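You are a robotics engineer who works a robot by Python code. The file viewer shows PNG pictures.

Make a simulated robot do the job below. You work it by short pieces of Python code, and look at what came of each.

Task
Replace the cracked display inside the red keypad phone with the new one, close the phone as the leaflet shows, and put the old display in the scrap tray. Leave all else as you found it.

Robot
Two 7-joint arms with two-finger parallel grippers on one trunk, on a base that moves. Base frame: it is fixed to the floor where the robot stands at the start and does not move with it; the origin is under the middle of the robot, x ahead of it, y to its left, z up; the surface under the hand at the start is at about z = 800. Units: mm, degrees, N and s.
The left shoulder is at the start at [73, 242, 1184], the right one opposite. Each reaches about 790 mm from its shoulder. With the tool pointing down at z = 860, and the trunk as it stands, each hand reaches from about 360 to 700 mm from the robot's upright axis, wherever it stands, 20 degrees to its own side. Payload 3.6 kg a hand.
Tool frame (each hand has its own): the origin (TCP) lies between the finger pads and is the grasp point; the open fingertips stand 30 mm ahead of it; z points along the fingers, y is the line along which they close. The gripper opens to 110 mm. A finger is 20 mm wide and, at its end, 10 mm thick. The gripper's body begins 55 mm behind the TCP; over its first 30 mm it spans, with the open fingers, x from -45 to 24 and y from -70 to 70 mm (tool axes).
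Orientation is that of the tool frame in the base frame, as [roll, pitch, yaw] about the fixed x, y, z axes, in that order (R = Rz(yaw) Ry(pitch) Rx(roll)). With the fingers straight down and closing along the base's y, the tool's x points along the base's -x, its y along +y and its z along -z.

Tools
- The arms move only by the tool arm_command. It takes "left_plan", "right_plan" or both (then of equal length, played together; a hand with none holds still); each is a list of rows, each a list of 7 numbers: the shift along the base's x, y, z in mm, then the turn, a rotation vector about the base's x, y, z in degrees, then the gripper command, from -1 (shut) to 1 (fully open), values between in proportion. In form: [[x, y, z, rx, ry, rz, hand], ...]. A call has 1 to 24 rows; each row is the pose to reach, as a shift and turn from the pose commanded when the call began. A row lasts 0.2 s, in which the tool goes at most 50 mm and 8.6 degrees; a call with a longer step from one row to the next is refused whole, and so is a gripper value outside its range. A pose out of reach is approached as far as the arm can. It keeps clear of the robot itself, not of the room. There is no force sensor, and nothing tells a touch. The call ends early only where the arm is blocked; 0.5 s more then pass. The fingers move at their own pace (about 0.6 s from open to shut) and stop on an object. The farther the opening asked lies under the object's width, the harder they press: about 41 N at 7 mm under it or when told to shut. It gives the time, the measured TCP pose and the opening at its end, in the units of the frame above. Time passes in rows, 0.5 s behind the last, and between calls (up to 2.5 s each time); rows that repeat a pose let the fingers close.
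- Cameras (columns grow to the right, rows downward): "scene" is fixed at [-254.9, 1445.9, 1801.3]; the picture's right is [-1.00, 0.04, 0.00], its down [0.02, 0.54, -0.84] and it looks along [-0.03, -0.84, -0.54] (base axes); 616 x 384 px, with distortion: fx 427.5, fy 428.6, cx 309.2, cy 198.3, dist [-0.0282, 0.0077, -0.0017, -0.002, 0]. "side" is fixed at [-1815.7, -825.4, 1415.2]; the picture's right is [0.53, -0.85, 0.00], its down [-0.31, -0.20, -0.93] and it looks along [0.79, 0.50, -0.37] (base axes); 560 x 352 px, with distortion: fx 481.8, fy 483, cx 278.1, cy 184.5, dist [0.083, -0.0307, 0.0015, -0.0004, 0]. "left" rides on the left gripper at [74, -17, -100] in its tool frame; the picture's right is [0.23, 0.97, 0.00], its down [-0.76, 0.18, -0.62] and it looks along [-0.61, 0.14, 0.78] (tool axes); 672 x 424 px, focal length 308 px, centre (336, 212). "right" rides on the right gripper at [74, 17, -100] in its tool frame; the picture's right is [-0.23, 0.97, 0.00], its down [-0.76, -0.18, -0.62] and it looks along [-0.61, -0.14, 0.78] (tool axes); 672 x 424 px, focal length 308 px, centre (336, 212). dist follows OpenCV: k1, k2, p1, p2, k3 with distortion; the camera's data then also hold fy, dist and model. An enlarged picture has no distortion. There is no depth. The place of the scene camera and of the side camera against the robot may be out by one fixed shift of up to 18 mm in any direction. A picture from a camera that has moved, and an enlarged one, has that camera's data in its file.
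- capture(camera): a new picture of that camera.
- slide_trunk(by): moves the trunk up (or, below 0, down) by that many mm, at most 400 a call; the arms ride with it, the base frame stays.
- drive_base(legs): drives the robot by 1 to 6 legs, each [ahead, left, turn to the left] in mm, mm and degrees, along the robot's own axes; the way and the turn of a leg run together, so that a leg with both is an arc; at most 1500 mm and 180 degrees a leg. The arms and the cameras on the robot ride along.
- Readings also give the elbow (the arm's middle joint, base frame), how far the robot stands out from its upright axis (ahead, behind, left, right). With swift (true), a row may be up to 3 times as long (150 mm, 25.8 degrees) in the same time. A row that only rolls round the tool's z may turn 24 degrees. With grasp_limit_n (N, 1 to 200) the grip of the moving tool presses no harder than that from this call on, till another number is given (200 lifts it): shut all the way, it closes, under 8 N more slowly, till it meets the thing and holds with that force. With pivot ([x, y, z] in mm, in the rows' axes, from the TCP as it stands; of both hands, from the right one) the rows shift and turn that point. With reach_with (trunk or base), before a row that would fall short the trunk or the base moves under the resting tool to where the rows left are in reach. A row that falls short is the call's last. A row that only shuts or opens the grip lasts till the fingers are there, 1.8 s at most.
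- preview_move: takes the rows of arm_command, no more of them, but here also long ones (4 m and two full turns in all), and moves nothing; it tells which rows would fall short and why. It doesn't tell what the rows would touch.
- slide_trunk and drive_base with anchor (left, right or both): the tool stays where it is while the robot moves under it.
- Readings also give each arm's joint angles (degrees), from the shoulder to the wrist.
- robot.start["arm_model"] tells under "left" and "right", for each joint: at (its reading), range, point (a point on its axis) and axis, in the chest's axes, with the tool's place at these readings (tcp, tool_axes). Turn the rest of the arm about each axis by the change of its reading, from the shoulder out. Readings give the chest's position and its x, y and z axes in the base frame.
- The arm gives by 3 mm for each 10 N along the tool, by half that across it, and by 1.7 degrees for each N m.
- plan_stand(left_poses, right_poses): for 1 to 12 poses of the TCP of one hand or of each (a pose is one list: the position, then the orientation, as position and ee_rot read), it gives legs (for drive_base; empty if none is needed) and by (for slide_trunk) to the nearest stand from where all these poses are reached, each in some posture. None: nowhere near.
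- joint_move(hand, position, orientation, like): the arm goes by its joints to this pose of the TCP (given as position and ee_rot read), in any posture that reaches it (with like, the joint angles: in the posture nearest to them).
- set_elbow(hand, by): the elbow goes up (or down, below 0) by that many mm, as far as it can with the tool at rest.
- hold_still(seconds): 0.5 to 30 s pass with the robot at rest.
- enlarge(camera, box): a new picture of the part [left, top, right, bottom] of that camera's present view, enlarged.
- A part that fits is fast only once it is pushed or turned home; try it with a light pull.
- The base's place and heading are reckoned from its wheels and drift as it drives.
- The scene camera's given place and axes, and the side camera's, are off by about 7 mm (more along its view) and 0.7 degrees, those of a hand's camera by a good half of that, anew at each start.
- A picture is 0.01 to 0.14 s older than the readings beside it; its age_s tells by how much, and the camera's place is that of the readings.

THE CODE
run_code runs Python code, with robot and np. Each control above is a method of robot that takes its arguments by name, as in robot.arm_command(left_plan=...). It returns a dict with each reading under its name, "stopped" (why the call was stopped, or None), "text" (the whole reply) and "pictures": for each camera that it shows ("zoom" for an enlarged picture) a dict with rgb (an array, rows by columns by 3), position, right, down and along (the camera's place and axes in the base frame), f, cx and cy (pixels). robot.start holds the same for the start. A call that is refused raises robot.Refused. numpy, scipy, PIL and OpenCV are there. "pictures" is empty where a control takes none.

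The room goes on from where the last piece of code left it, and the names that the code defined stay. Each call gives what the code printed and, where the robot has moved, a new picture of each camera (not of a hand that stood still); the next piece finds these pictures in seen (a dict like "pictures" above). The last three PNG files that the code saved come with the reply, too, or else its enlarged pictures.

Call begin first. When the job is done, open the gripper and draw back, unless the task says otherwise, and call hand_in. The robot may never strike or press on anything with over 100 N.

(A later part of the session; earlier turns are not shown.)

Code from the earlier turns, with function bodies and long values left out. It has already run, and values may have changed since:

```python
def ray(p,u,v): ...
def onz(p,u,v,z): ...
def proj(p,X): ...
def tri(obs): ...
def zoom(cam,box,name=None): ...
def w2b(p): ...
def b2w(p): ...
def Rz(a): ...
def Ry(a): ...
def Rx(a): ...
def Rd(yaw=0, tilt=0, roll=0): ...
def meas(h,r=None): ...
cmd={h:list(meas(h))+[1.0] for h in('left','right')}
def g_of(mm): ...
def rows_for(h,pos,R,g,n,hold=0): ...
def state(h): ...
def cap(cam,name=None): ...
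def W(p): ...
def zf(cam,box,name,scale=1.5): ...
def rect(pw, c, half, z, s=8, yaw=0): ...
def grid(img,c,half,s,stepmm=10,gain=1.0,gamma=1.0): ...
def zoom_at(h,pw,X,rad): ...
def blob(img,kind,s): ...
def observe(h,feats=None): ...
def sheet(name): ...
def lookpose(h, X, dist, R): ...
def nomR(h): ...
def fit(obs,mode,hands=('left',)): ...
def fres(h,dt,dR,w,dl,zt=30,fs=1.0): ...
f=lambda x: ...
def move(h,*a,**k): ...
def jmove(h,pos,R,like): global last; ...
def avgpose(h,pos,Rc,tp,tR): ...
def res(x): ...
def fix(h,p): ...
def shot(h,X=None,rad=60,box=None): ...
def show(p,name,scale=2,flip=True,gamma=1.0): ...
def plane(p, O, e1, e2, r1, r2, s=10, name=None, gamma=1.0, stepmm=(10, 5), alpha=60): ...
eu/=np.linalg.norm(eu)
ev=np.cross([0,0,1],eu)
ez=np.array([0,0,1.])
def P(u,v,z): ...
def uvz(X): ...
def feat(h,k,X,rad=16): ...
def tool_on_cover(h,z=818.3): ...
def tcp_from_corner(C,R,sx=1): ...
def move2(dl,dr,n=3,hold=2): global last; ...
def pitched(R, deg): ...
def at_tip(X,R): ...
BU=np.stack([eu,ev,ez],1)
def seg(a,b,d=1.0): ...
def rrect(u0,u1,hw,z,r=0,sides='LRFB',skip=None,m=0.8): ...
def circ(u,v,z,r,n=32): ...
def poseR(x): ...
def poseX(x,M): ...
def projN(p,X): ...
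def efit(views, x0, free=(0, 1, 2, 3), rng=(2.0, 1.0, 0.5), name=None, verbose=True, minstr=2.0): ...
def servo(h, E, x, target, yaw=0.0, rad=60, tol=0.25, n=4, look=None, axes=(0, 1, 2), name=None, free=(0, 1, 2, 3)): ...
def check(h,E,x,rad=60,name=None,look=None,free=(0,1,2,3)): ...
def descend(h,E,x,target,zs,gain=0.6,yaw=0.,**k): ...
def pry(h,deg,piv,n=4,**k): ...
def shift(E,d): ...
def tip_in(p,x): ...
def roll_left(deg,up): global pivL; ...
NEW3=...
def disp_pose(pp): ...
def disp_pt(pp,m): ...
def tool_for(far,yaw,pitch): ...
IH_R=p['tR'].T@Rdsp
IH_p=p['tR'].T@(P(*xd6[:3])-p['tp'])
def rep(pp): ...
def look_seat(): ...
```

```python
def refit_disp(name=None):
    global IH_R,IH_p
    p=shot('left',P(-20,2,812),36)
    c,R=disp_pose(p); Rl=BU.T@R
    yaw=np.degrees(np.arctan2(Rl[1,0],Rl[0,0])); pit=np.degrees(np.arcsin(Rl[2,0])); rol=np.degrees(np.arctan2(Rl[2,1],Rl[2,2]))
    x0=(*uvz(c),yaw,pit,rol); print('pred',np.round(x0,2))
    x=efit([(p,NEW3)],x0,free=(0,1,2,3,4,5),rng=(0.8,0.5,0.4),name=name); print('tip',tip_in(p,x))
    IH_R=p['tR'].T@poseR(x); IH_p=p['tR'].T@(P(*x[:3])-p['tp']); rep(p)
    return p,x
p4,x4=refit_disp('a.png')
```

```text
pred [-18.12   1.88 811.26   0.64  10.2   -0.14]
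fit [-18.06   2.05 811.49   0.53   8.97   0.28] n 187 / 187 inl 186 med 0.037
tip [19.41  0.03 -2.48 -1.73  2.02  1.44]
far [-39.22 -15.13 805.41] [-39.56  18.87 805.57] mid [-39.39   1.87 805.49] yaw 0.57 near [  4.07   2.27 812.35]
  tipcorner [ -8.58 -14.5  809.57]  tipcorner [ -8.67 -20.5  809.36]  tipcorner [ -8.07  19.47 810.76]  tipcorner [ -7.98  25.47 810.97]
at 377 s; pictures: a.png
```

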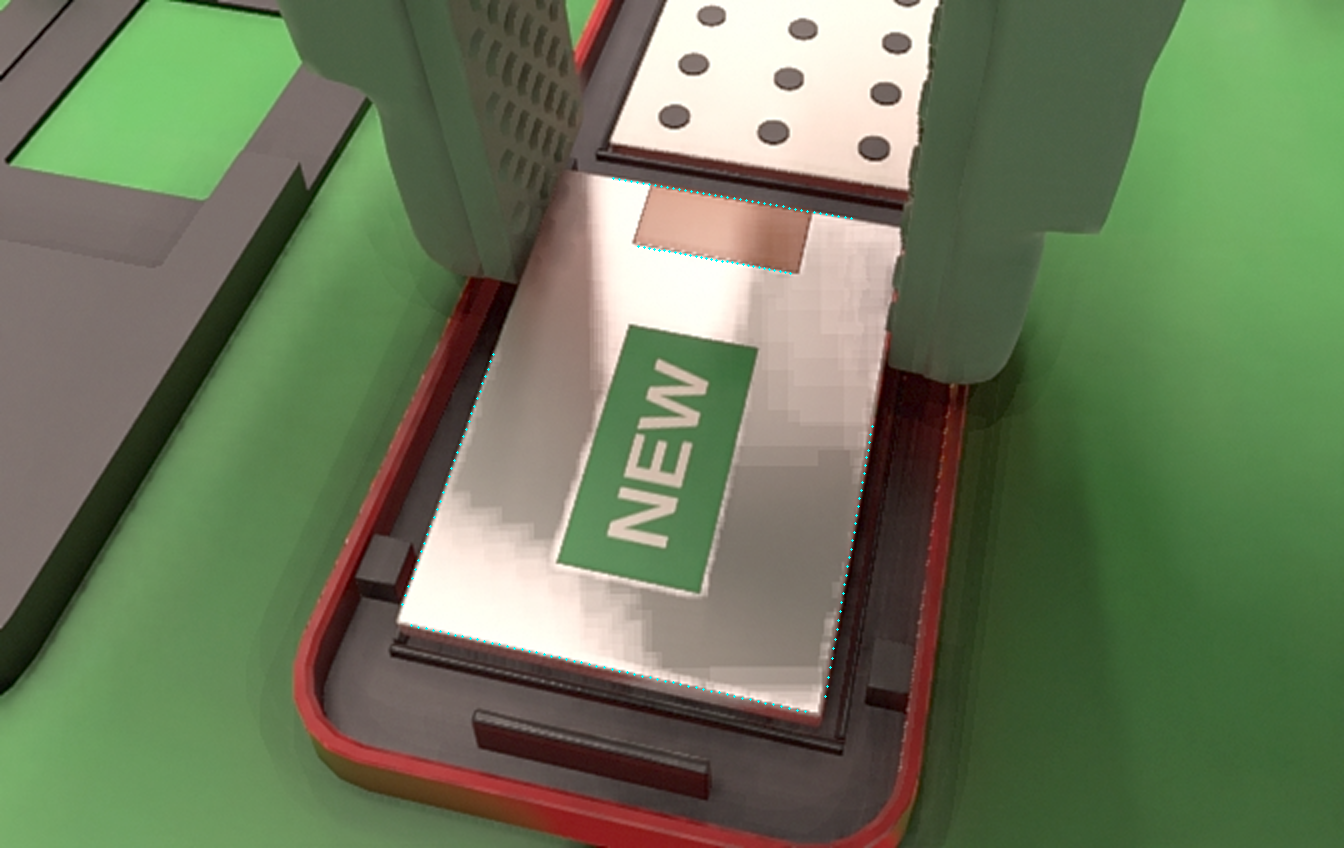

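```python
move('left',d=0.5*ez-0.75*ev-0.45*eu,step=0.4,hold=3)
p3,pr,m=look_seat()
```

```text
left W [450.48 -28.59 839.5 ] err [-0.3  -1.26 -1.37] roterr [ 0.23  0.08 -0.04] gap 33.3 q [85.1, 12.9, -101.9, 91.2, 97.6, -76.1, 10.2]
far [-39.5  -14.97 804.45] [-39.86  19.03 804.65] mid [-39.68   2.03 804.55] yaw 0.6 near [  3.77   2.44 811.48]
  tipcorner [ -8.87 -14.33 808.66]  tipcorner [ -8.96 -20.33 808.44]  tipcorner [ -8.38  19.64 809.9 ]  tipcorner [ -8.29  25.64 810.12]
at 379 s; pictures: scene, side, b.png, r.png
```

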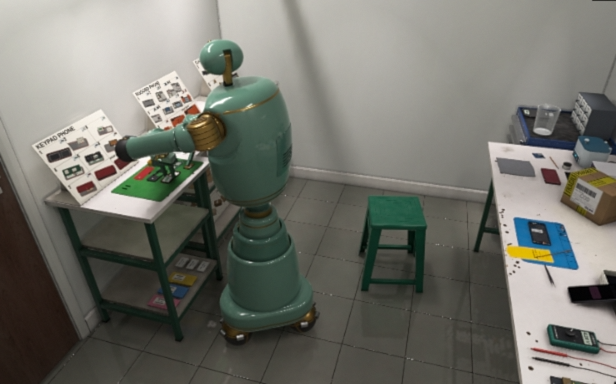

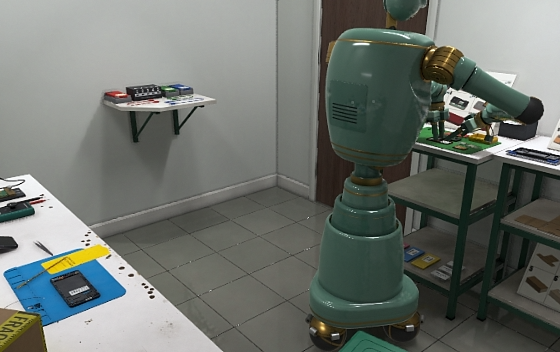

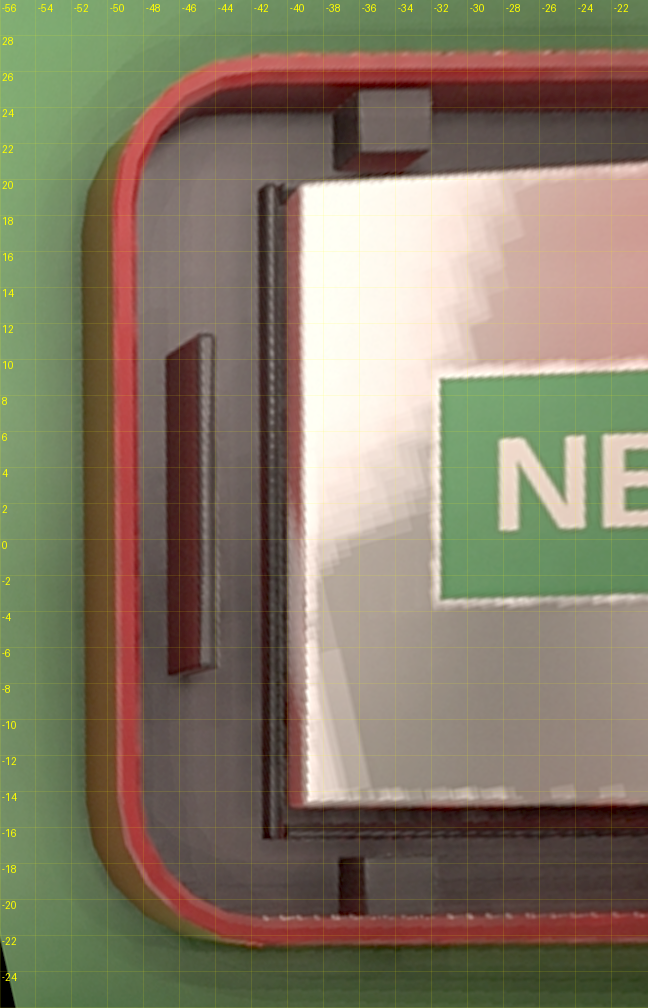

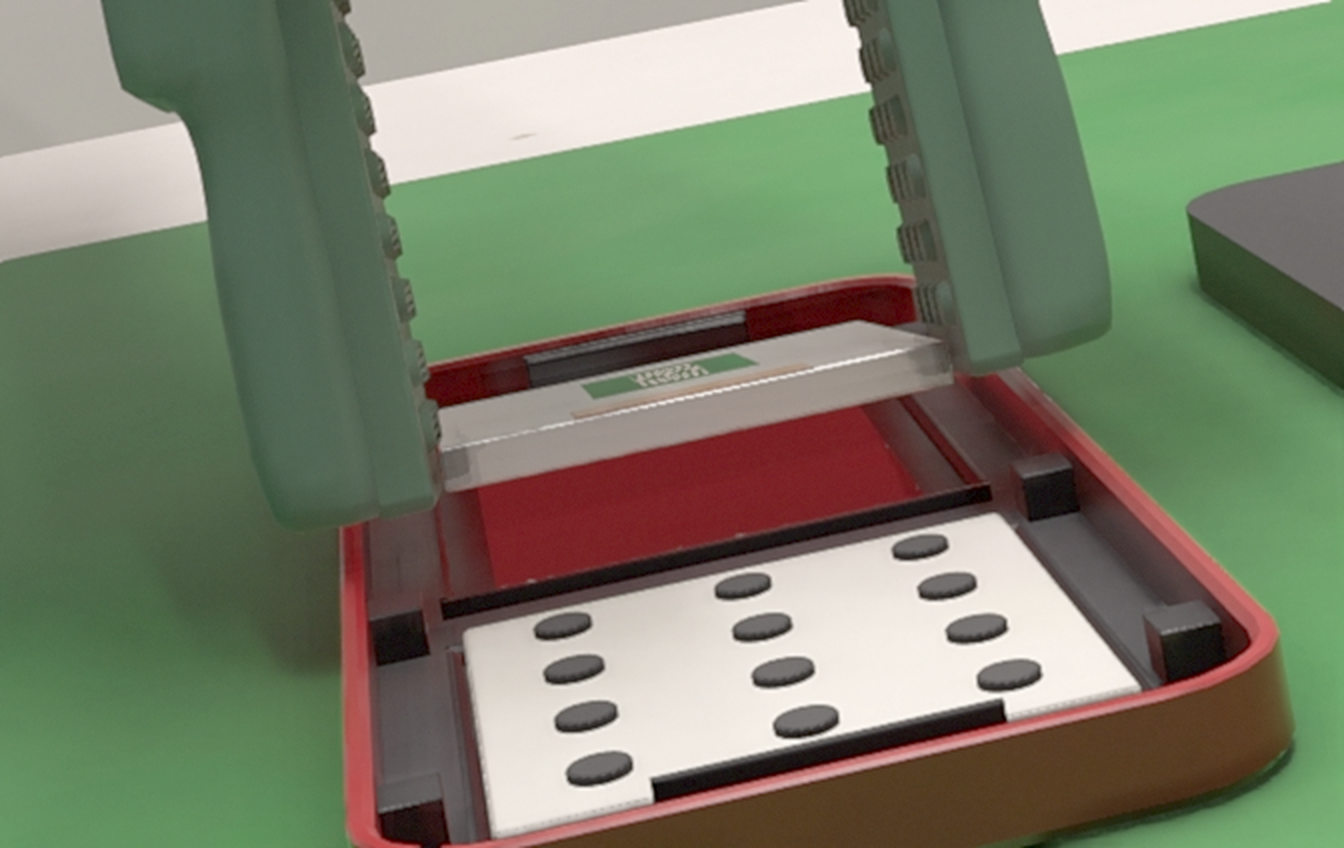

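```python
move('left',d=1.8*ez,step=0.6,hold=2,quiet=True)
far=cmd['left'][0]+cmd['left'][1]@(IH_p+IH_R@np.array([-22,0,-2.6]))
pry('left',1.5,far)
move('left',d=-0.45*ev+0.2*eu,step=0.6,hold=3,quiet=True)
p4,x4=refit_disp()
p3,pr,m=look_seat()
```

```text
left W [450.06 -26.31 844.  ] err [-0.76  0.06  0.43] roterr [ 0.13  0.12 -0.14] gap 33.3 q [84.8, 14.1, -101.2, 92.3, 97.3, -75.0, 9.4]
pred [-19.25   0.45 812.47   0.49  10.6    0.25]
fit [-19.27   0.44 812.52   0.5   10.48   0.48] n 187 / 187 inl 186 med 0.039
tip [19.42  0.02 -2.49 -1.74  2.14  1.2 ]
far [-40.25 -16.72 805.82] [-40.6   17.27 806.1 ] mid [-40.43   0.27 805.96] yaw 0.59 near [  2.84   0.65 813.96]
  tipcorner [ -9.73 -16.12 810.83]  tipcorner [ -9.82 -22.11 810.62]  tipcorner [ -9.23  17.86 812.03]  tipcorner [ -9.14  23.85 812.24]
far [-40.25 -16.72 805.82] [-40.6   17.27 806.1 ] mid [-40.43   0.27 805.96] yaw 0.59 near [  2.84   0.65 813.96]
  tipcorner [ -9.73 -16.12 810.83]  tipcorner [ -9.82 -22.11 810.62]  tipcorner [ -9.23  17.86 812.03]  tipcorner [ -9.14  23.85 812.24]
at 382 s; pictures: scene, side, b.png, r.png
```

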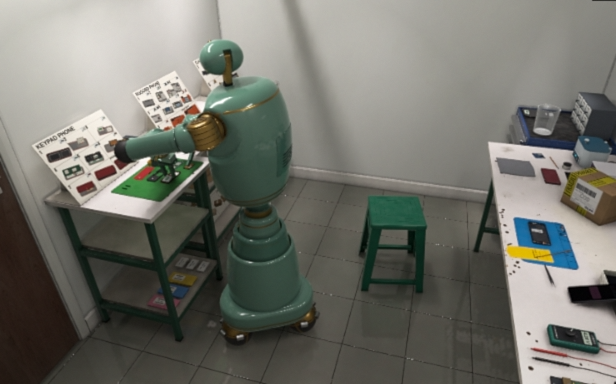

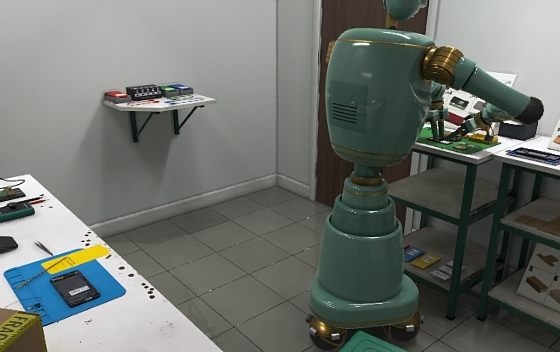

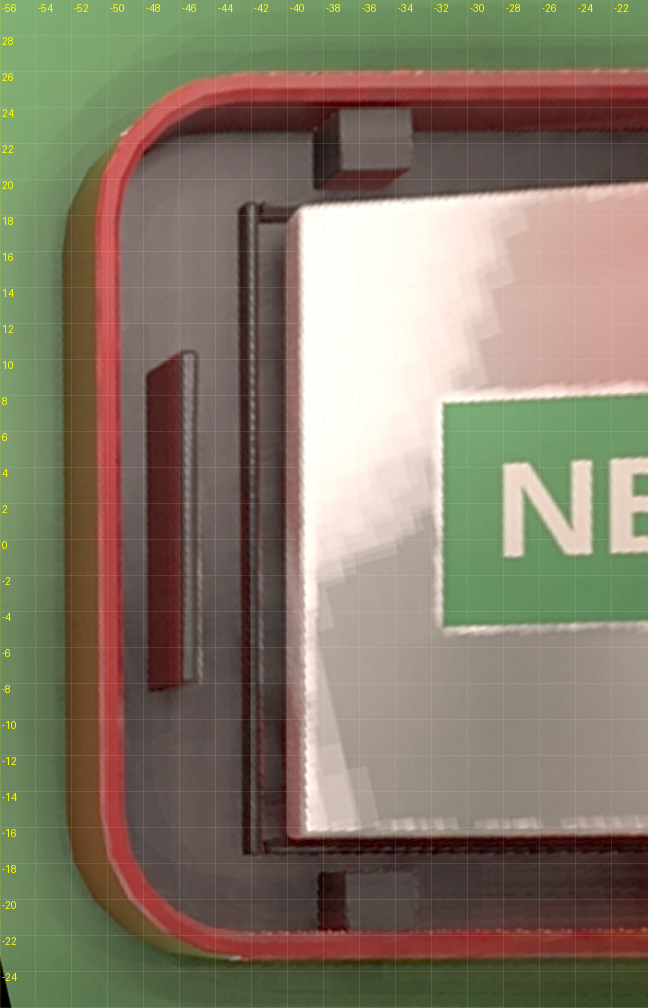

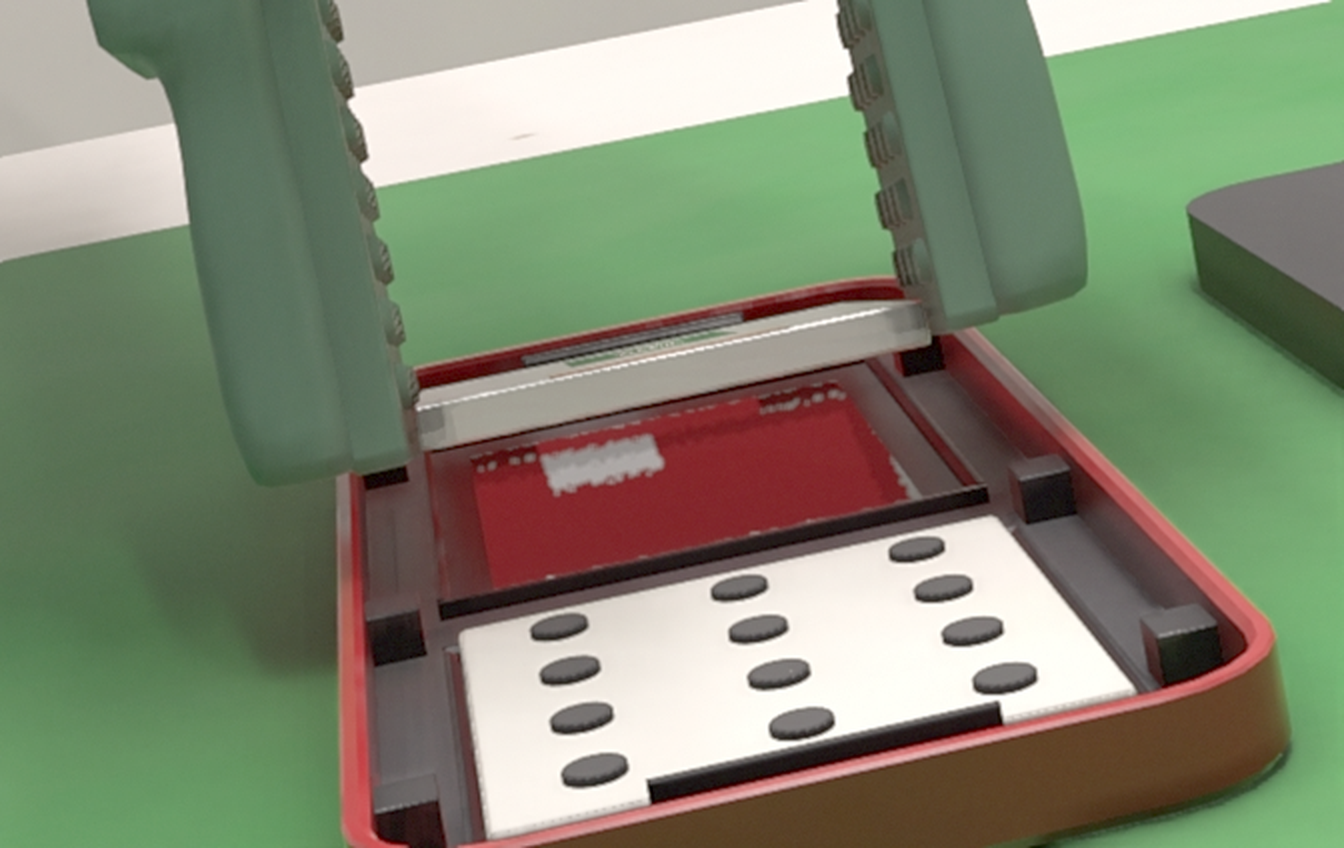

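```python
move('left',d=-0.7*eu-1.3*ez,step=0.5,hold=3,quiet=True)
p4,x4=refit_disp()
p3,pr,m=look_seat()
```

```text
pred [-19.04   0.11 812.46   0.45  10.47   0.52]
fit [-19.08   0.07 812.51   0.4   10.49   0.56] n 187 / 187 inl 185 med 0.036
tip [19.45  0.07 -2.55 -1.69  2.11  1.17]
far [-40.09 -17.05 805.78] [-40.39  16.95 806.11] mid [-40.24  -0.05 805.95] yaw 0.5 near [  3.02   0.25 813.96]
  tipcorner [ -9.52 -16.45 810.76]  tipcorner [ -9.61 -22.45 810.55]  tipcorner [ -8.99  17.52 811.99]  tipcorner [ -8.9   23.52 812.2 ]
far [-40.09 -17.05 805.78] [-40.39  16.95 806.11] mid [-40.24  -0.05 805.95] yaw 0.5 near [  3.02   0.25 813.96]
  tipcorner [ -9.52 -16.45 810.76]  tipcorner [ -9.61 -22.45 810.55]  tipcorner [ -8.99  17.52 811.99]  tipcorner [ -8.9   23.52 812.2 ]
at 383 s; pictures: scene, side, b.png, r.png
```

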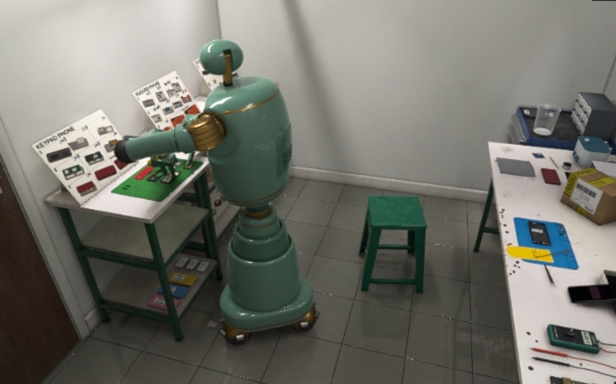

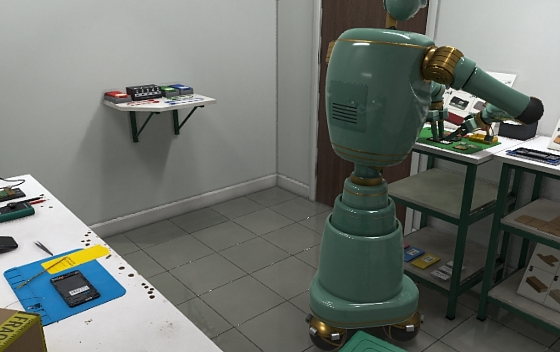

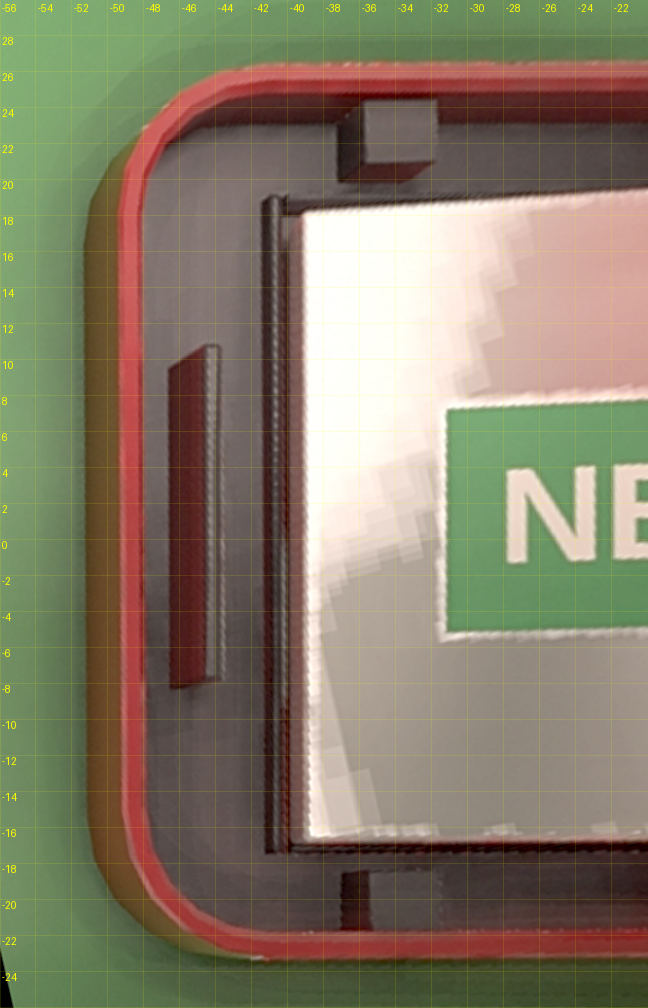

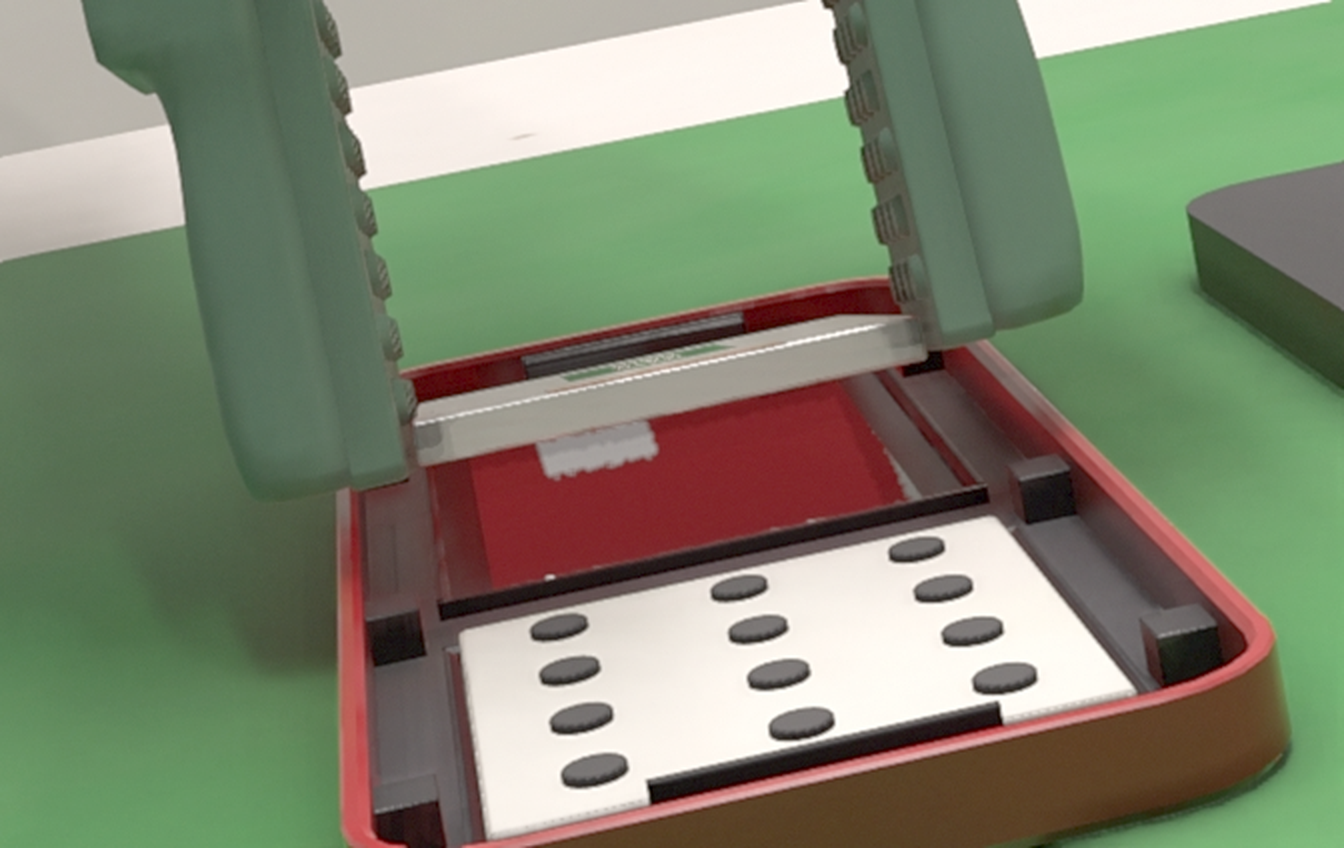

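```python
move('left',d=0.6*ev+0.1*eu,step=0.3,hold=3,quiet=True)
p3,pr,m=look_seat()
```

```text
far [-40.75 -16.19 805.67] [-41.05  17.81 805.96] mid [-40.9    0.81 805.81] yaw 0.51 near [  2.36   1.13 813.85]
  tipcorner [-10.18 -15.58 810.66]  tipcorner [-10.27 -21.58 810.45]  tipcorner [ -9.66  18.39 811.85]  tipcorner [ -9.56  24.39 812.06]
at 385 s; pictures: scene, side, b.png, r.png
```

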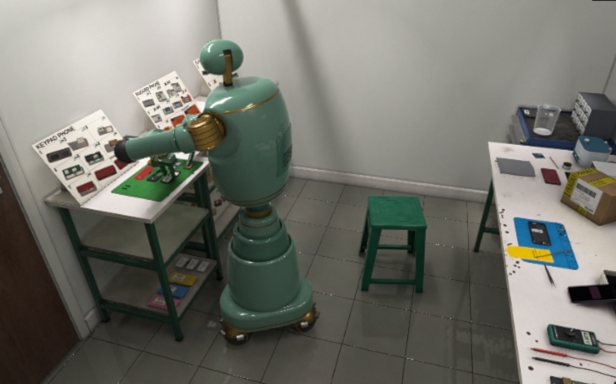

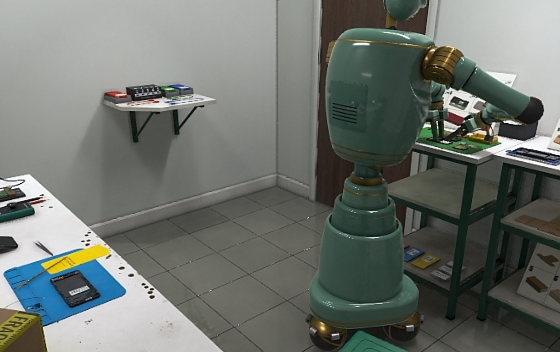

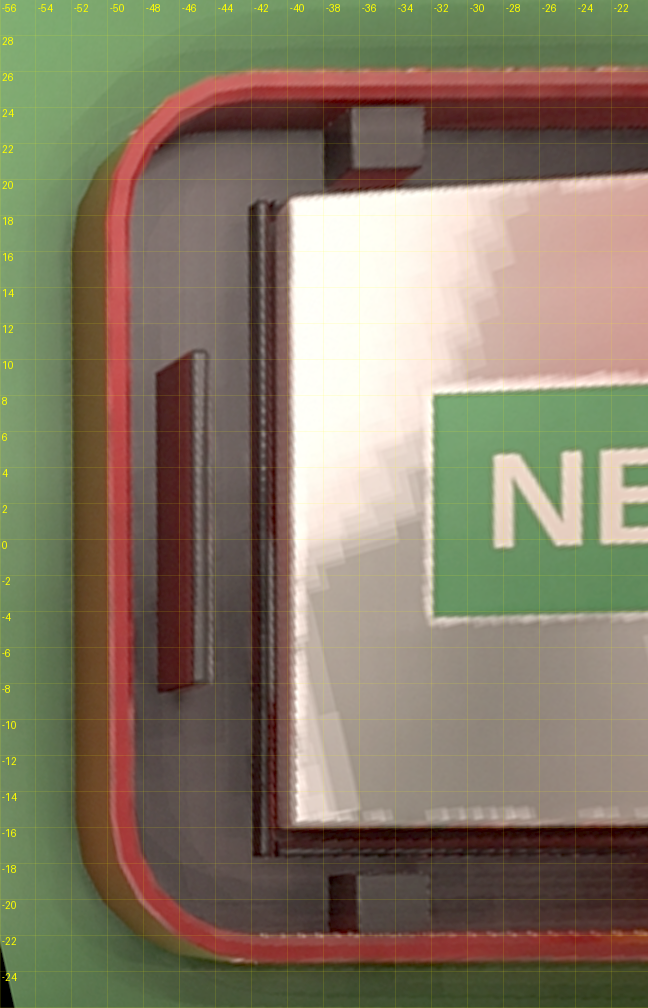

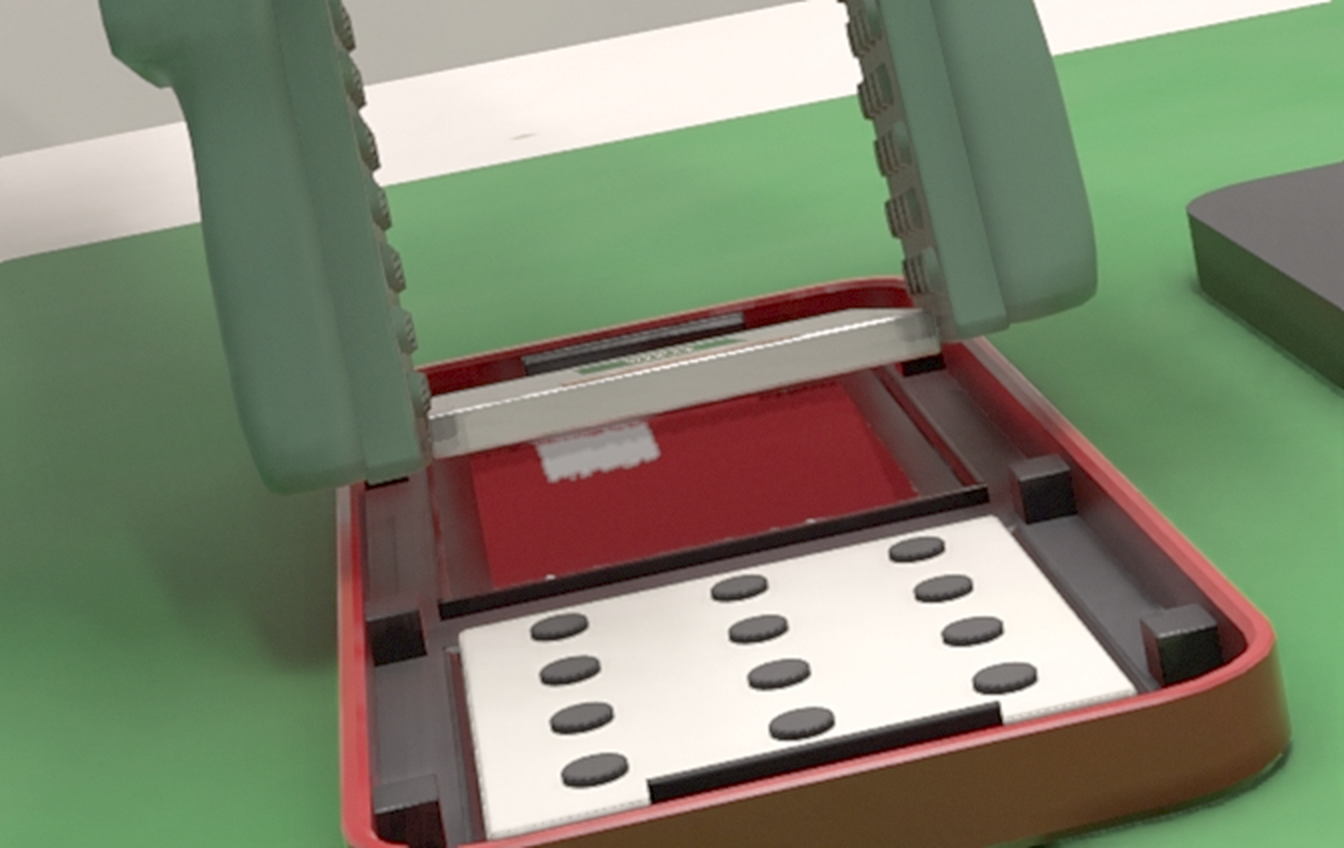

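```python
move('left',d=-1.4*ez+0.15*eu,step=0.35,hold=3,quiet=True)
p4,x4=refit_disp()
p3,pr,m=look_seat()
```

```text
pred [-19.83   1.16 811.09   0.47  10.49   0.52]
fit [-19.81   1.23 811.28   0.28   9.67   0.72] n 187 / 187 inl 187 med 0.036
tip [19.44  0.06 -2.46 -1.5   2.92  1.02]
far [-40.95 -15.84 804.81] [-41.18  18.16 805.23] mid [-41.07   1.16 805.02] yaw 0.4 near [  2.31   1.37 812.41]
  tipcorner [-10.25 -15.35 809.35]  tipcorner [-10.34 -21.35 809.14]  tipcorner [ -9.75  18.62 810.55]  tipcorner [ -9.67  24.62 810.77]
far [-40.95 -15.84 804.81] [-41.18  18.16 805.23] mid [-41.07   1.16 805.02] yaw 0.4 near [  2.31   1.37 812.41]
  tipcorner [-10.25 -15.35 809.35]  tipcorner [-10.34 -21.35 809.14]  tipcorner [ -9.75  18.62 810.55]  tipcorner [ -9.67  24.62 810.77]
at 386 s; pictures: scene, side, b.png, r.png
```

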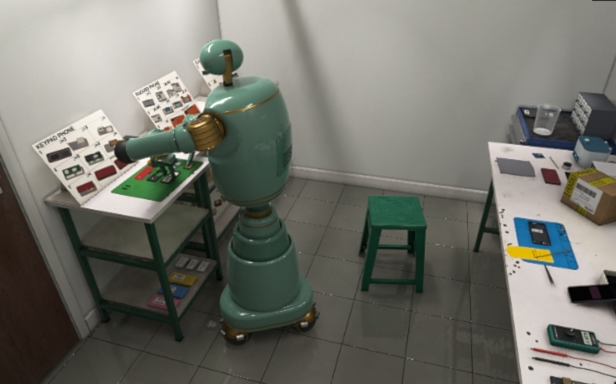

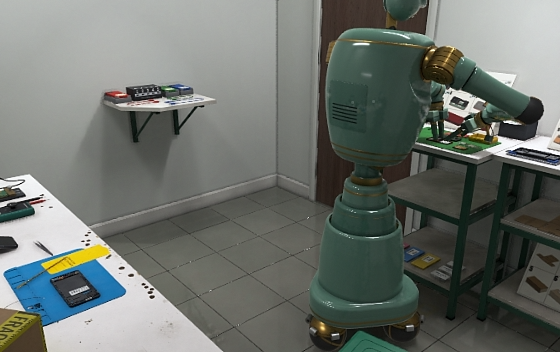

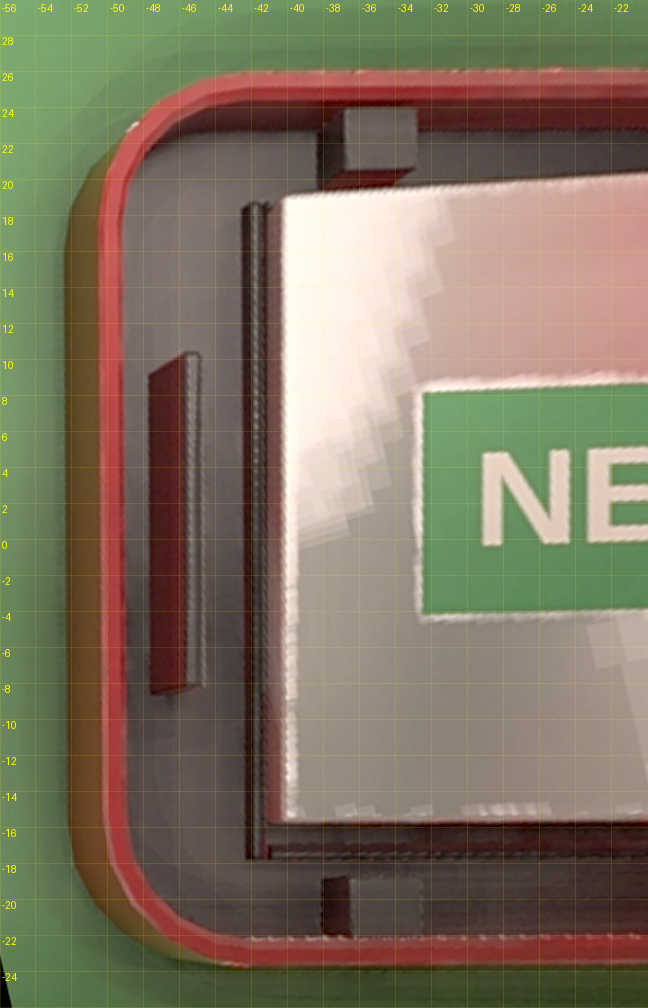

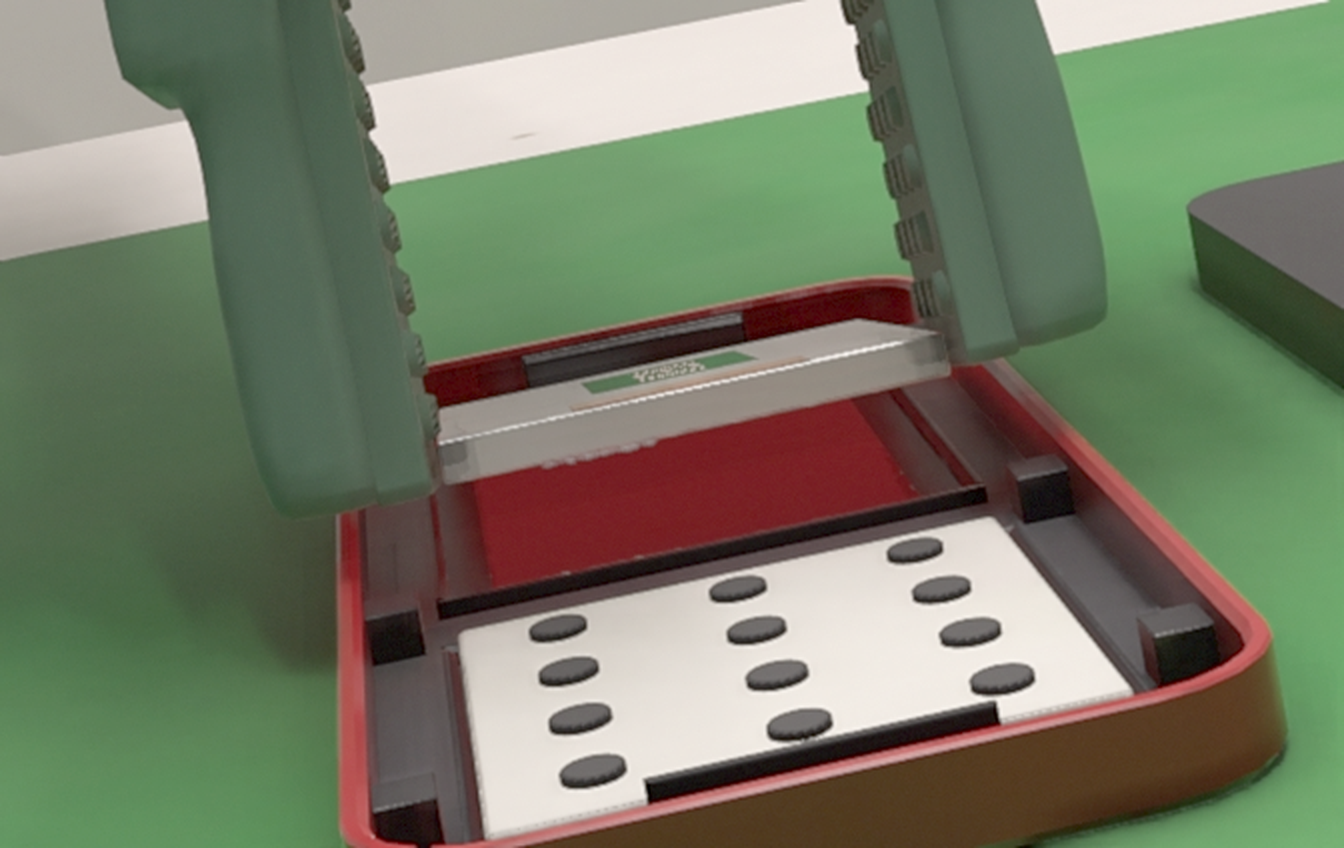

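```python
move('left',d=-0.5*ev+0.1*eu,step=0.2,hold=3,quiet=True)
p4,x4=refit_disp()
p3,pr,m=look_seat()
```

```text
pred [-20.14   0.95 810.89   0.27   9.73   0.71]
fit [-20.07   0.99 810.82   0.32   9.79   0.85] n 187 / 187 inl 187 med 0.022
tip [19.38 -0.01 -2.39 -1.54  2.87  0.86]
far [-41.17 -16.08 804.27] [-41.44  17.91 804.77] mid [-41.31   0.91 804.52] yaw 0.46 near [  2.05   1.15 812.  ]
  tipcorner [-10.57 -15.64 808.97]  tipcorner [-10.66 -21.63 808.76]  tipcorner [-10.07  18.34 810.17]  tipcorner [ -9.98  24.33 810.39]
far [-41.17 -16.08 804.27] [-41.44  17.91 804.77] mid [-41.31   0.91 804.52] yaw 0.46 near [  2.05   1.15 812.  ]
  tipcorner [-10.57 -15.64 808.97]  tipcorner [-10.66 -21.63 808.76]  tipcorner [-10.07  18.34 810.17]  tipcorner [ -9.98  24.33 810.39]
at 388 s; pictures: scene, side, b.png, r.png
```

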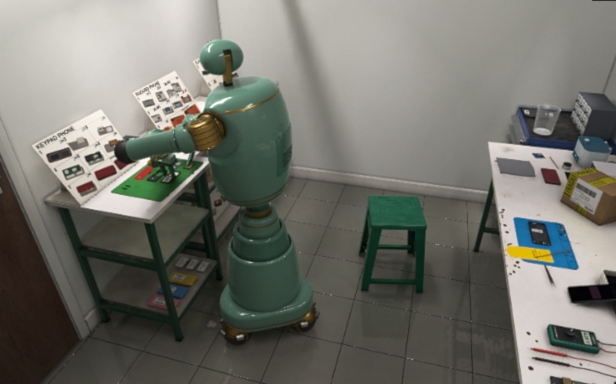

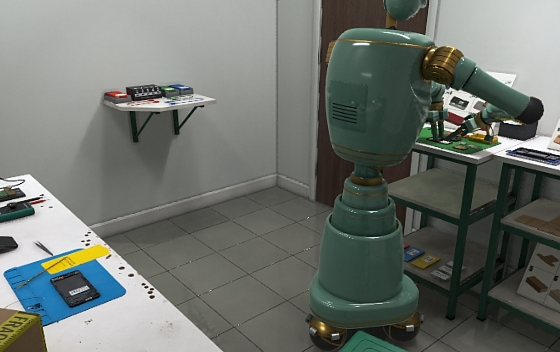

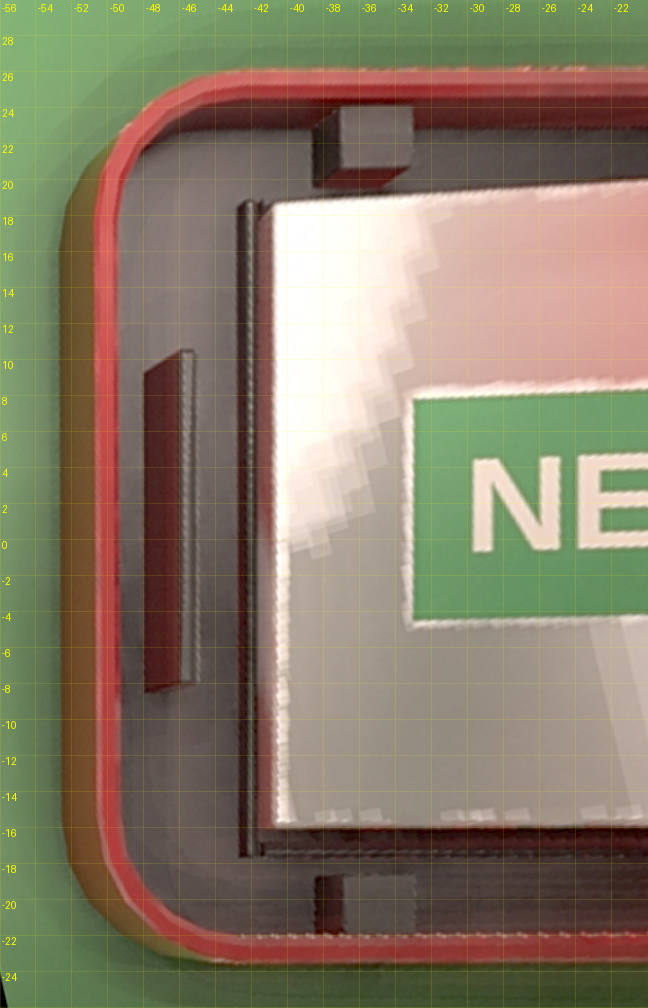

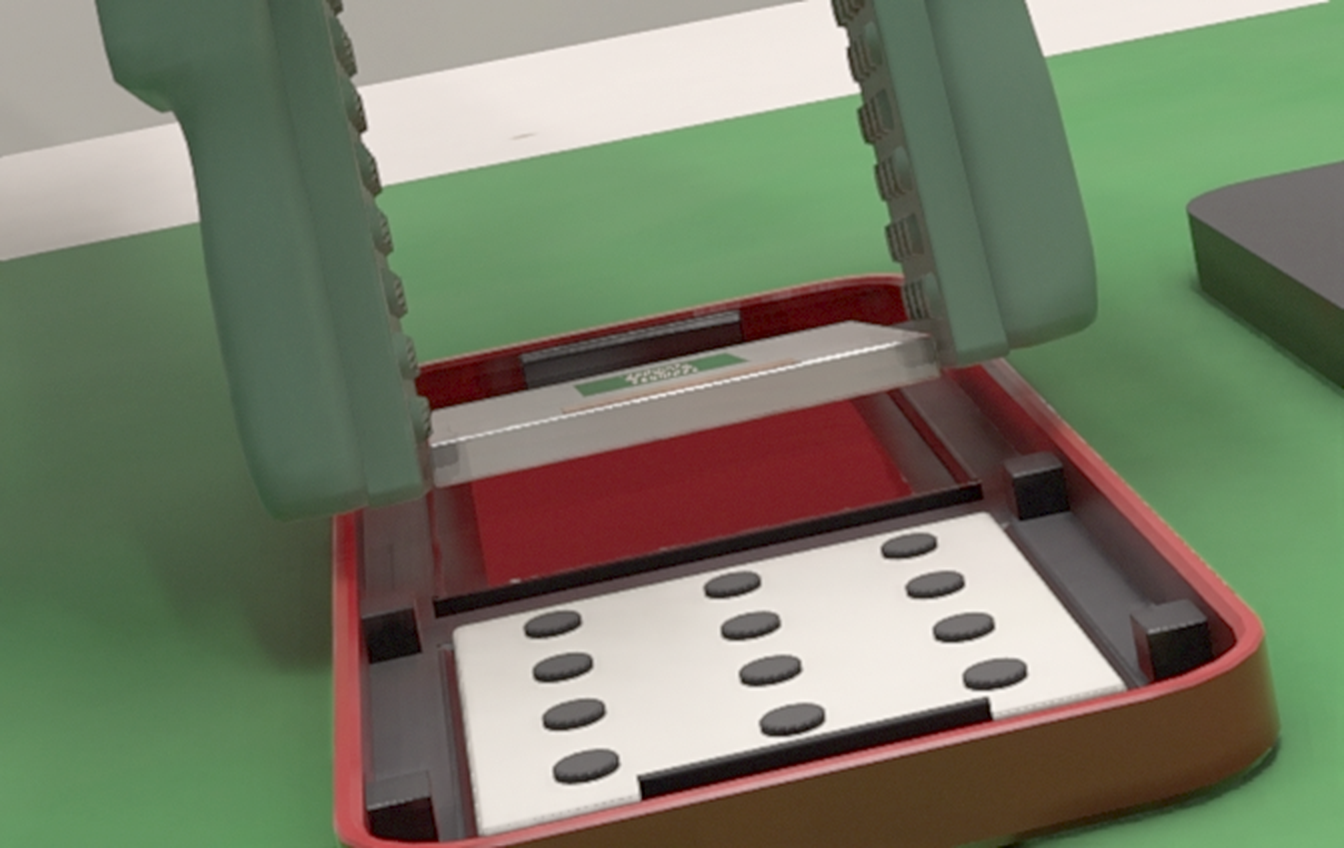

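```python
far=cmd['left'][0]+cmd['left'][1]@(IH_p+IH_R@np.array([-22,0,-2.6]))
pry('left',0.7,far,quiet=True)
p3,pr,m=look_seat()
import shutil; shutil.copy('b.png','b0.png')
move('left',gap=38,hold=7)
pr=shot('right',P(-15,1,810),30); show(pr,'r.png',2,gamma=.6)
pl=shot('left',P(-20,1,808),38); show(pl,'l.png',2,gamma=.8)
```

```text
far [-40.8  -16.1  804.61] [-41.12  17.89 805.15] mid [-40.96   0.9  804.88] yaw 0.55 near [  2.33   1.18 812.74]
  tipcorner [-10.24 -15.62 809.59]  tipcorner [-10.32 -21.61 809.37]  tipcorner [ -9.8   18.35 810.83]  tipcorner [ -9.72  24.35 811.05]
left W [448.72 -27.06 840.5 ] err [-1.76 -1.3  -0.79] roterr [ 0.43  0.02 -0.02] gap 38.6 q [84.2, 14.5, -101.1, 92.5, 96.4, -74.3, 9.1]
at 391 s; pictures: scene, left, side, b0.png, r.png, l.png
```

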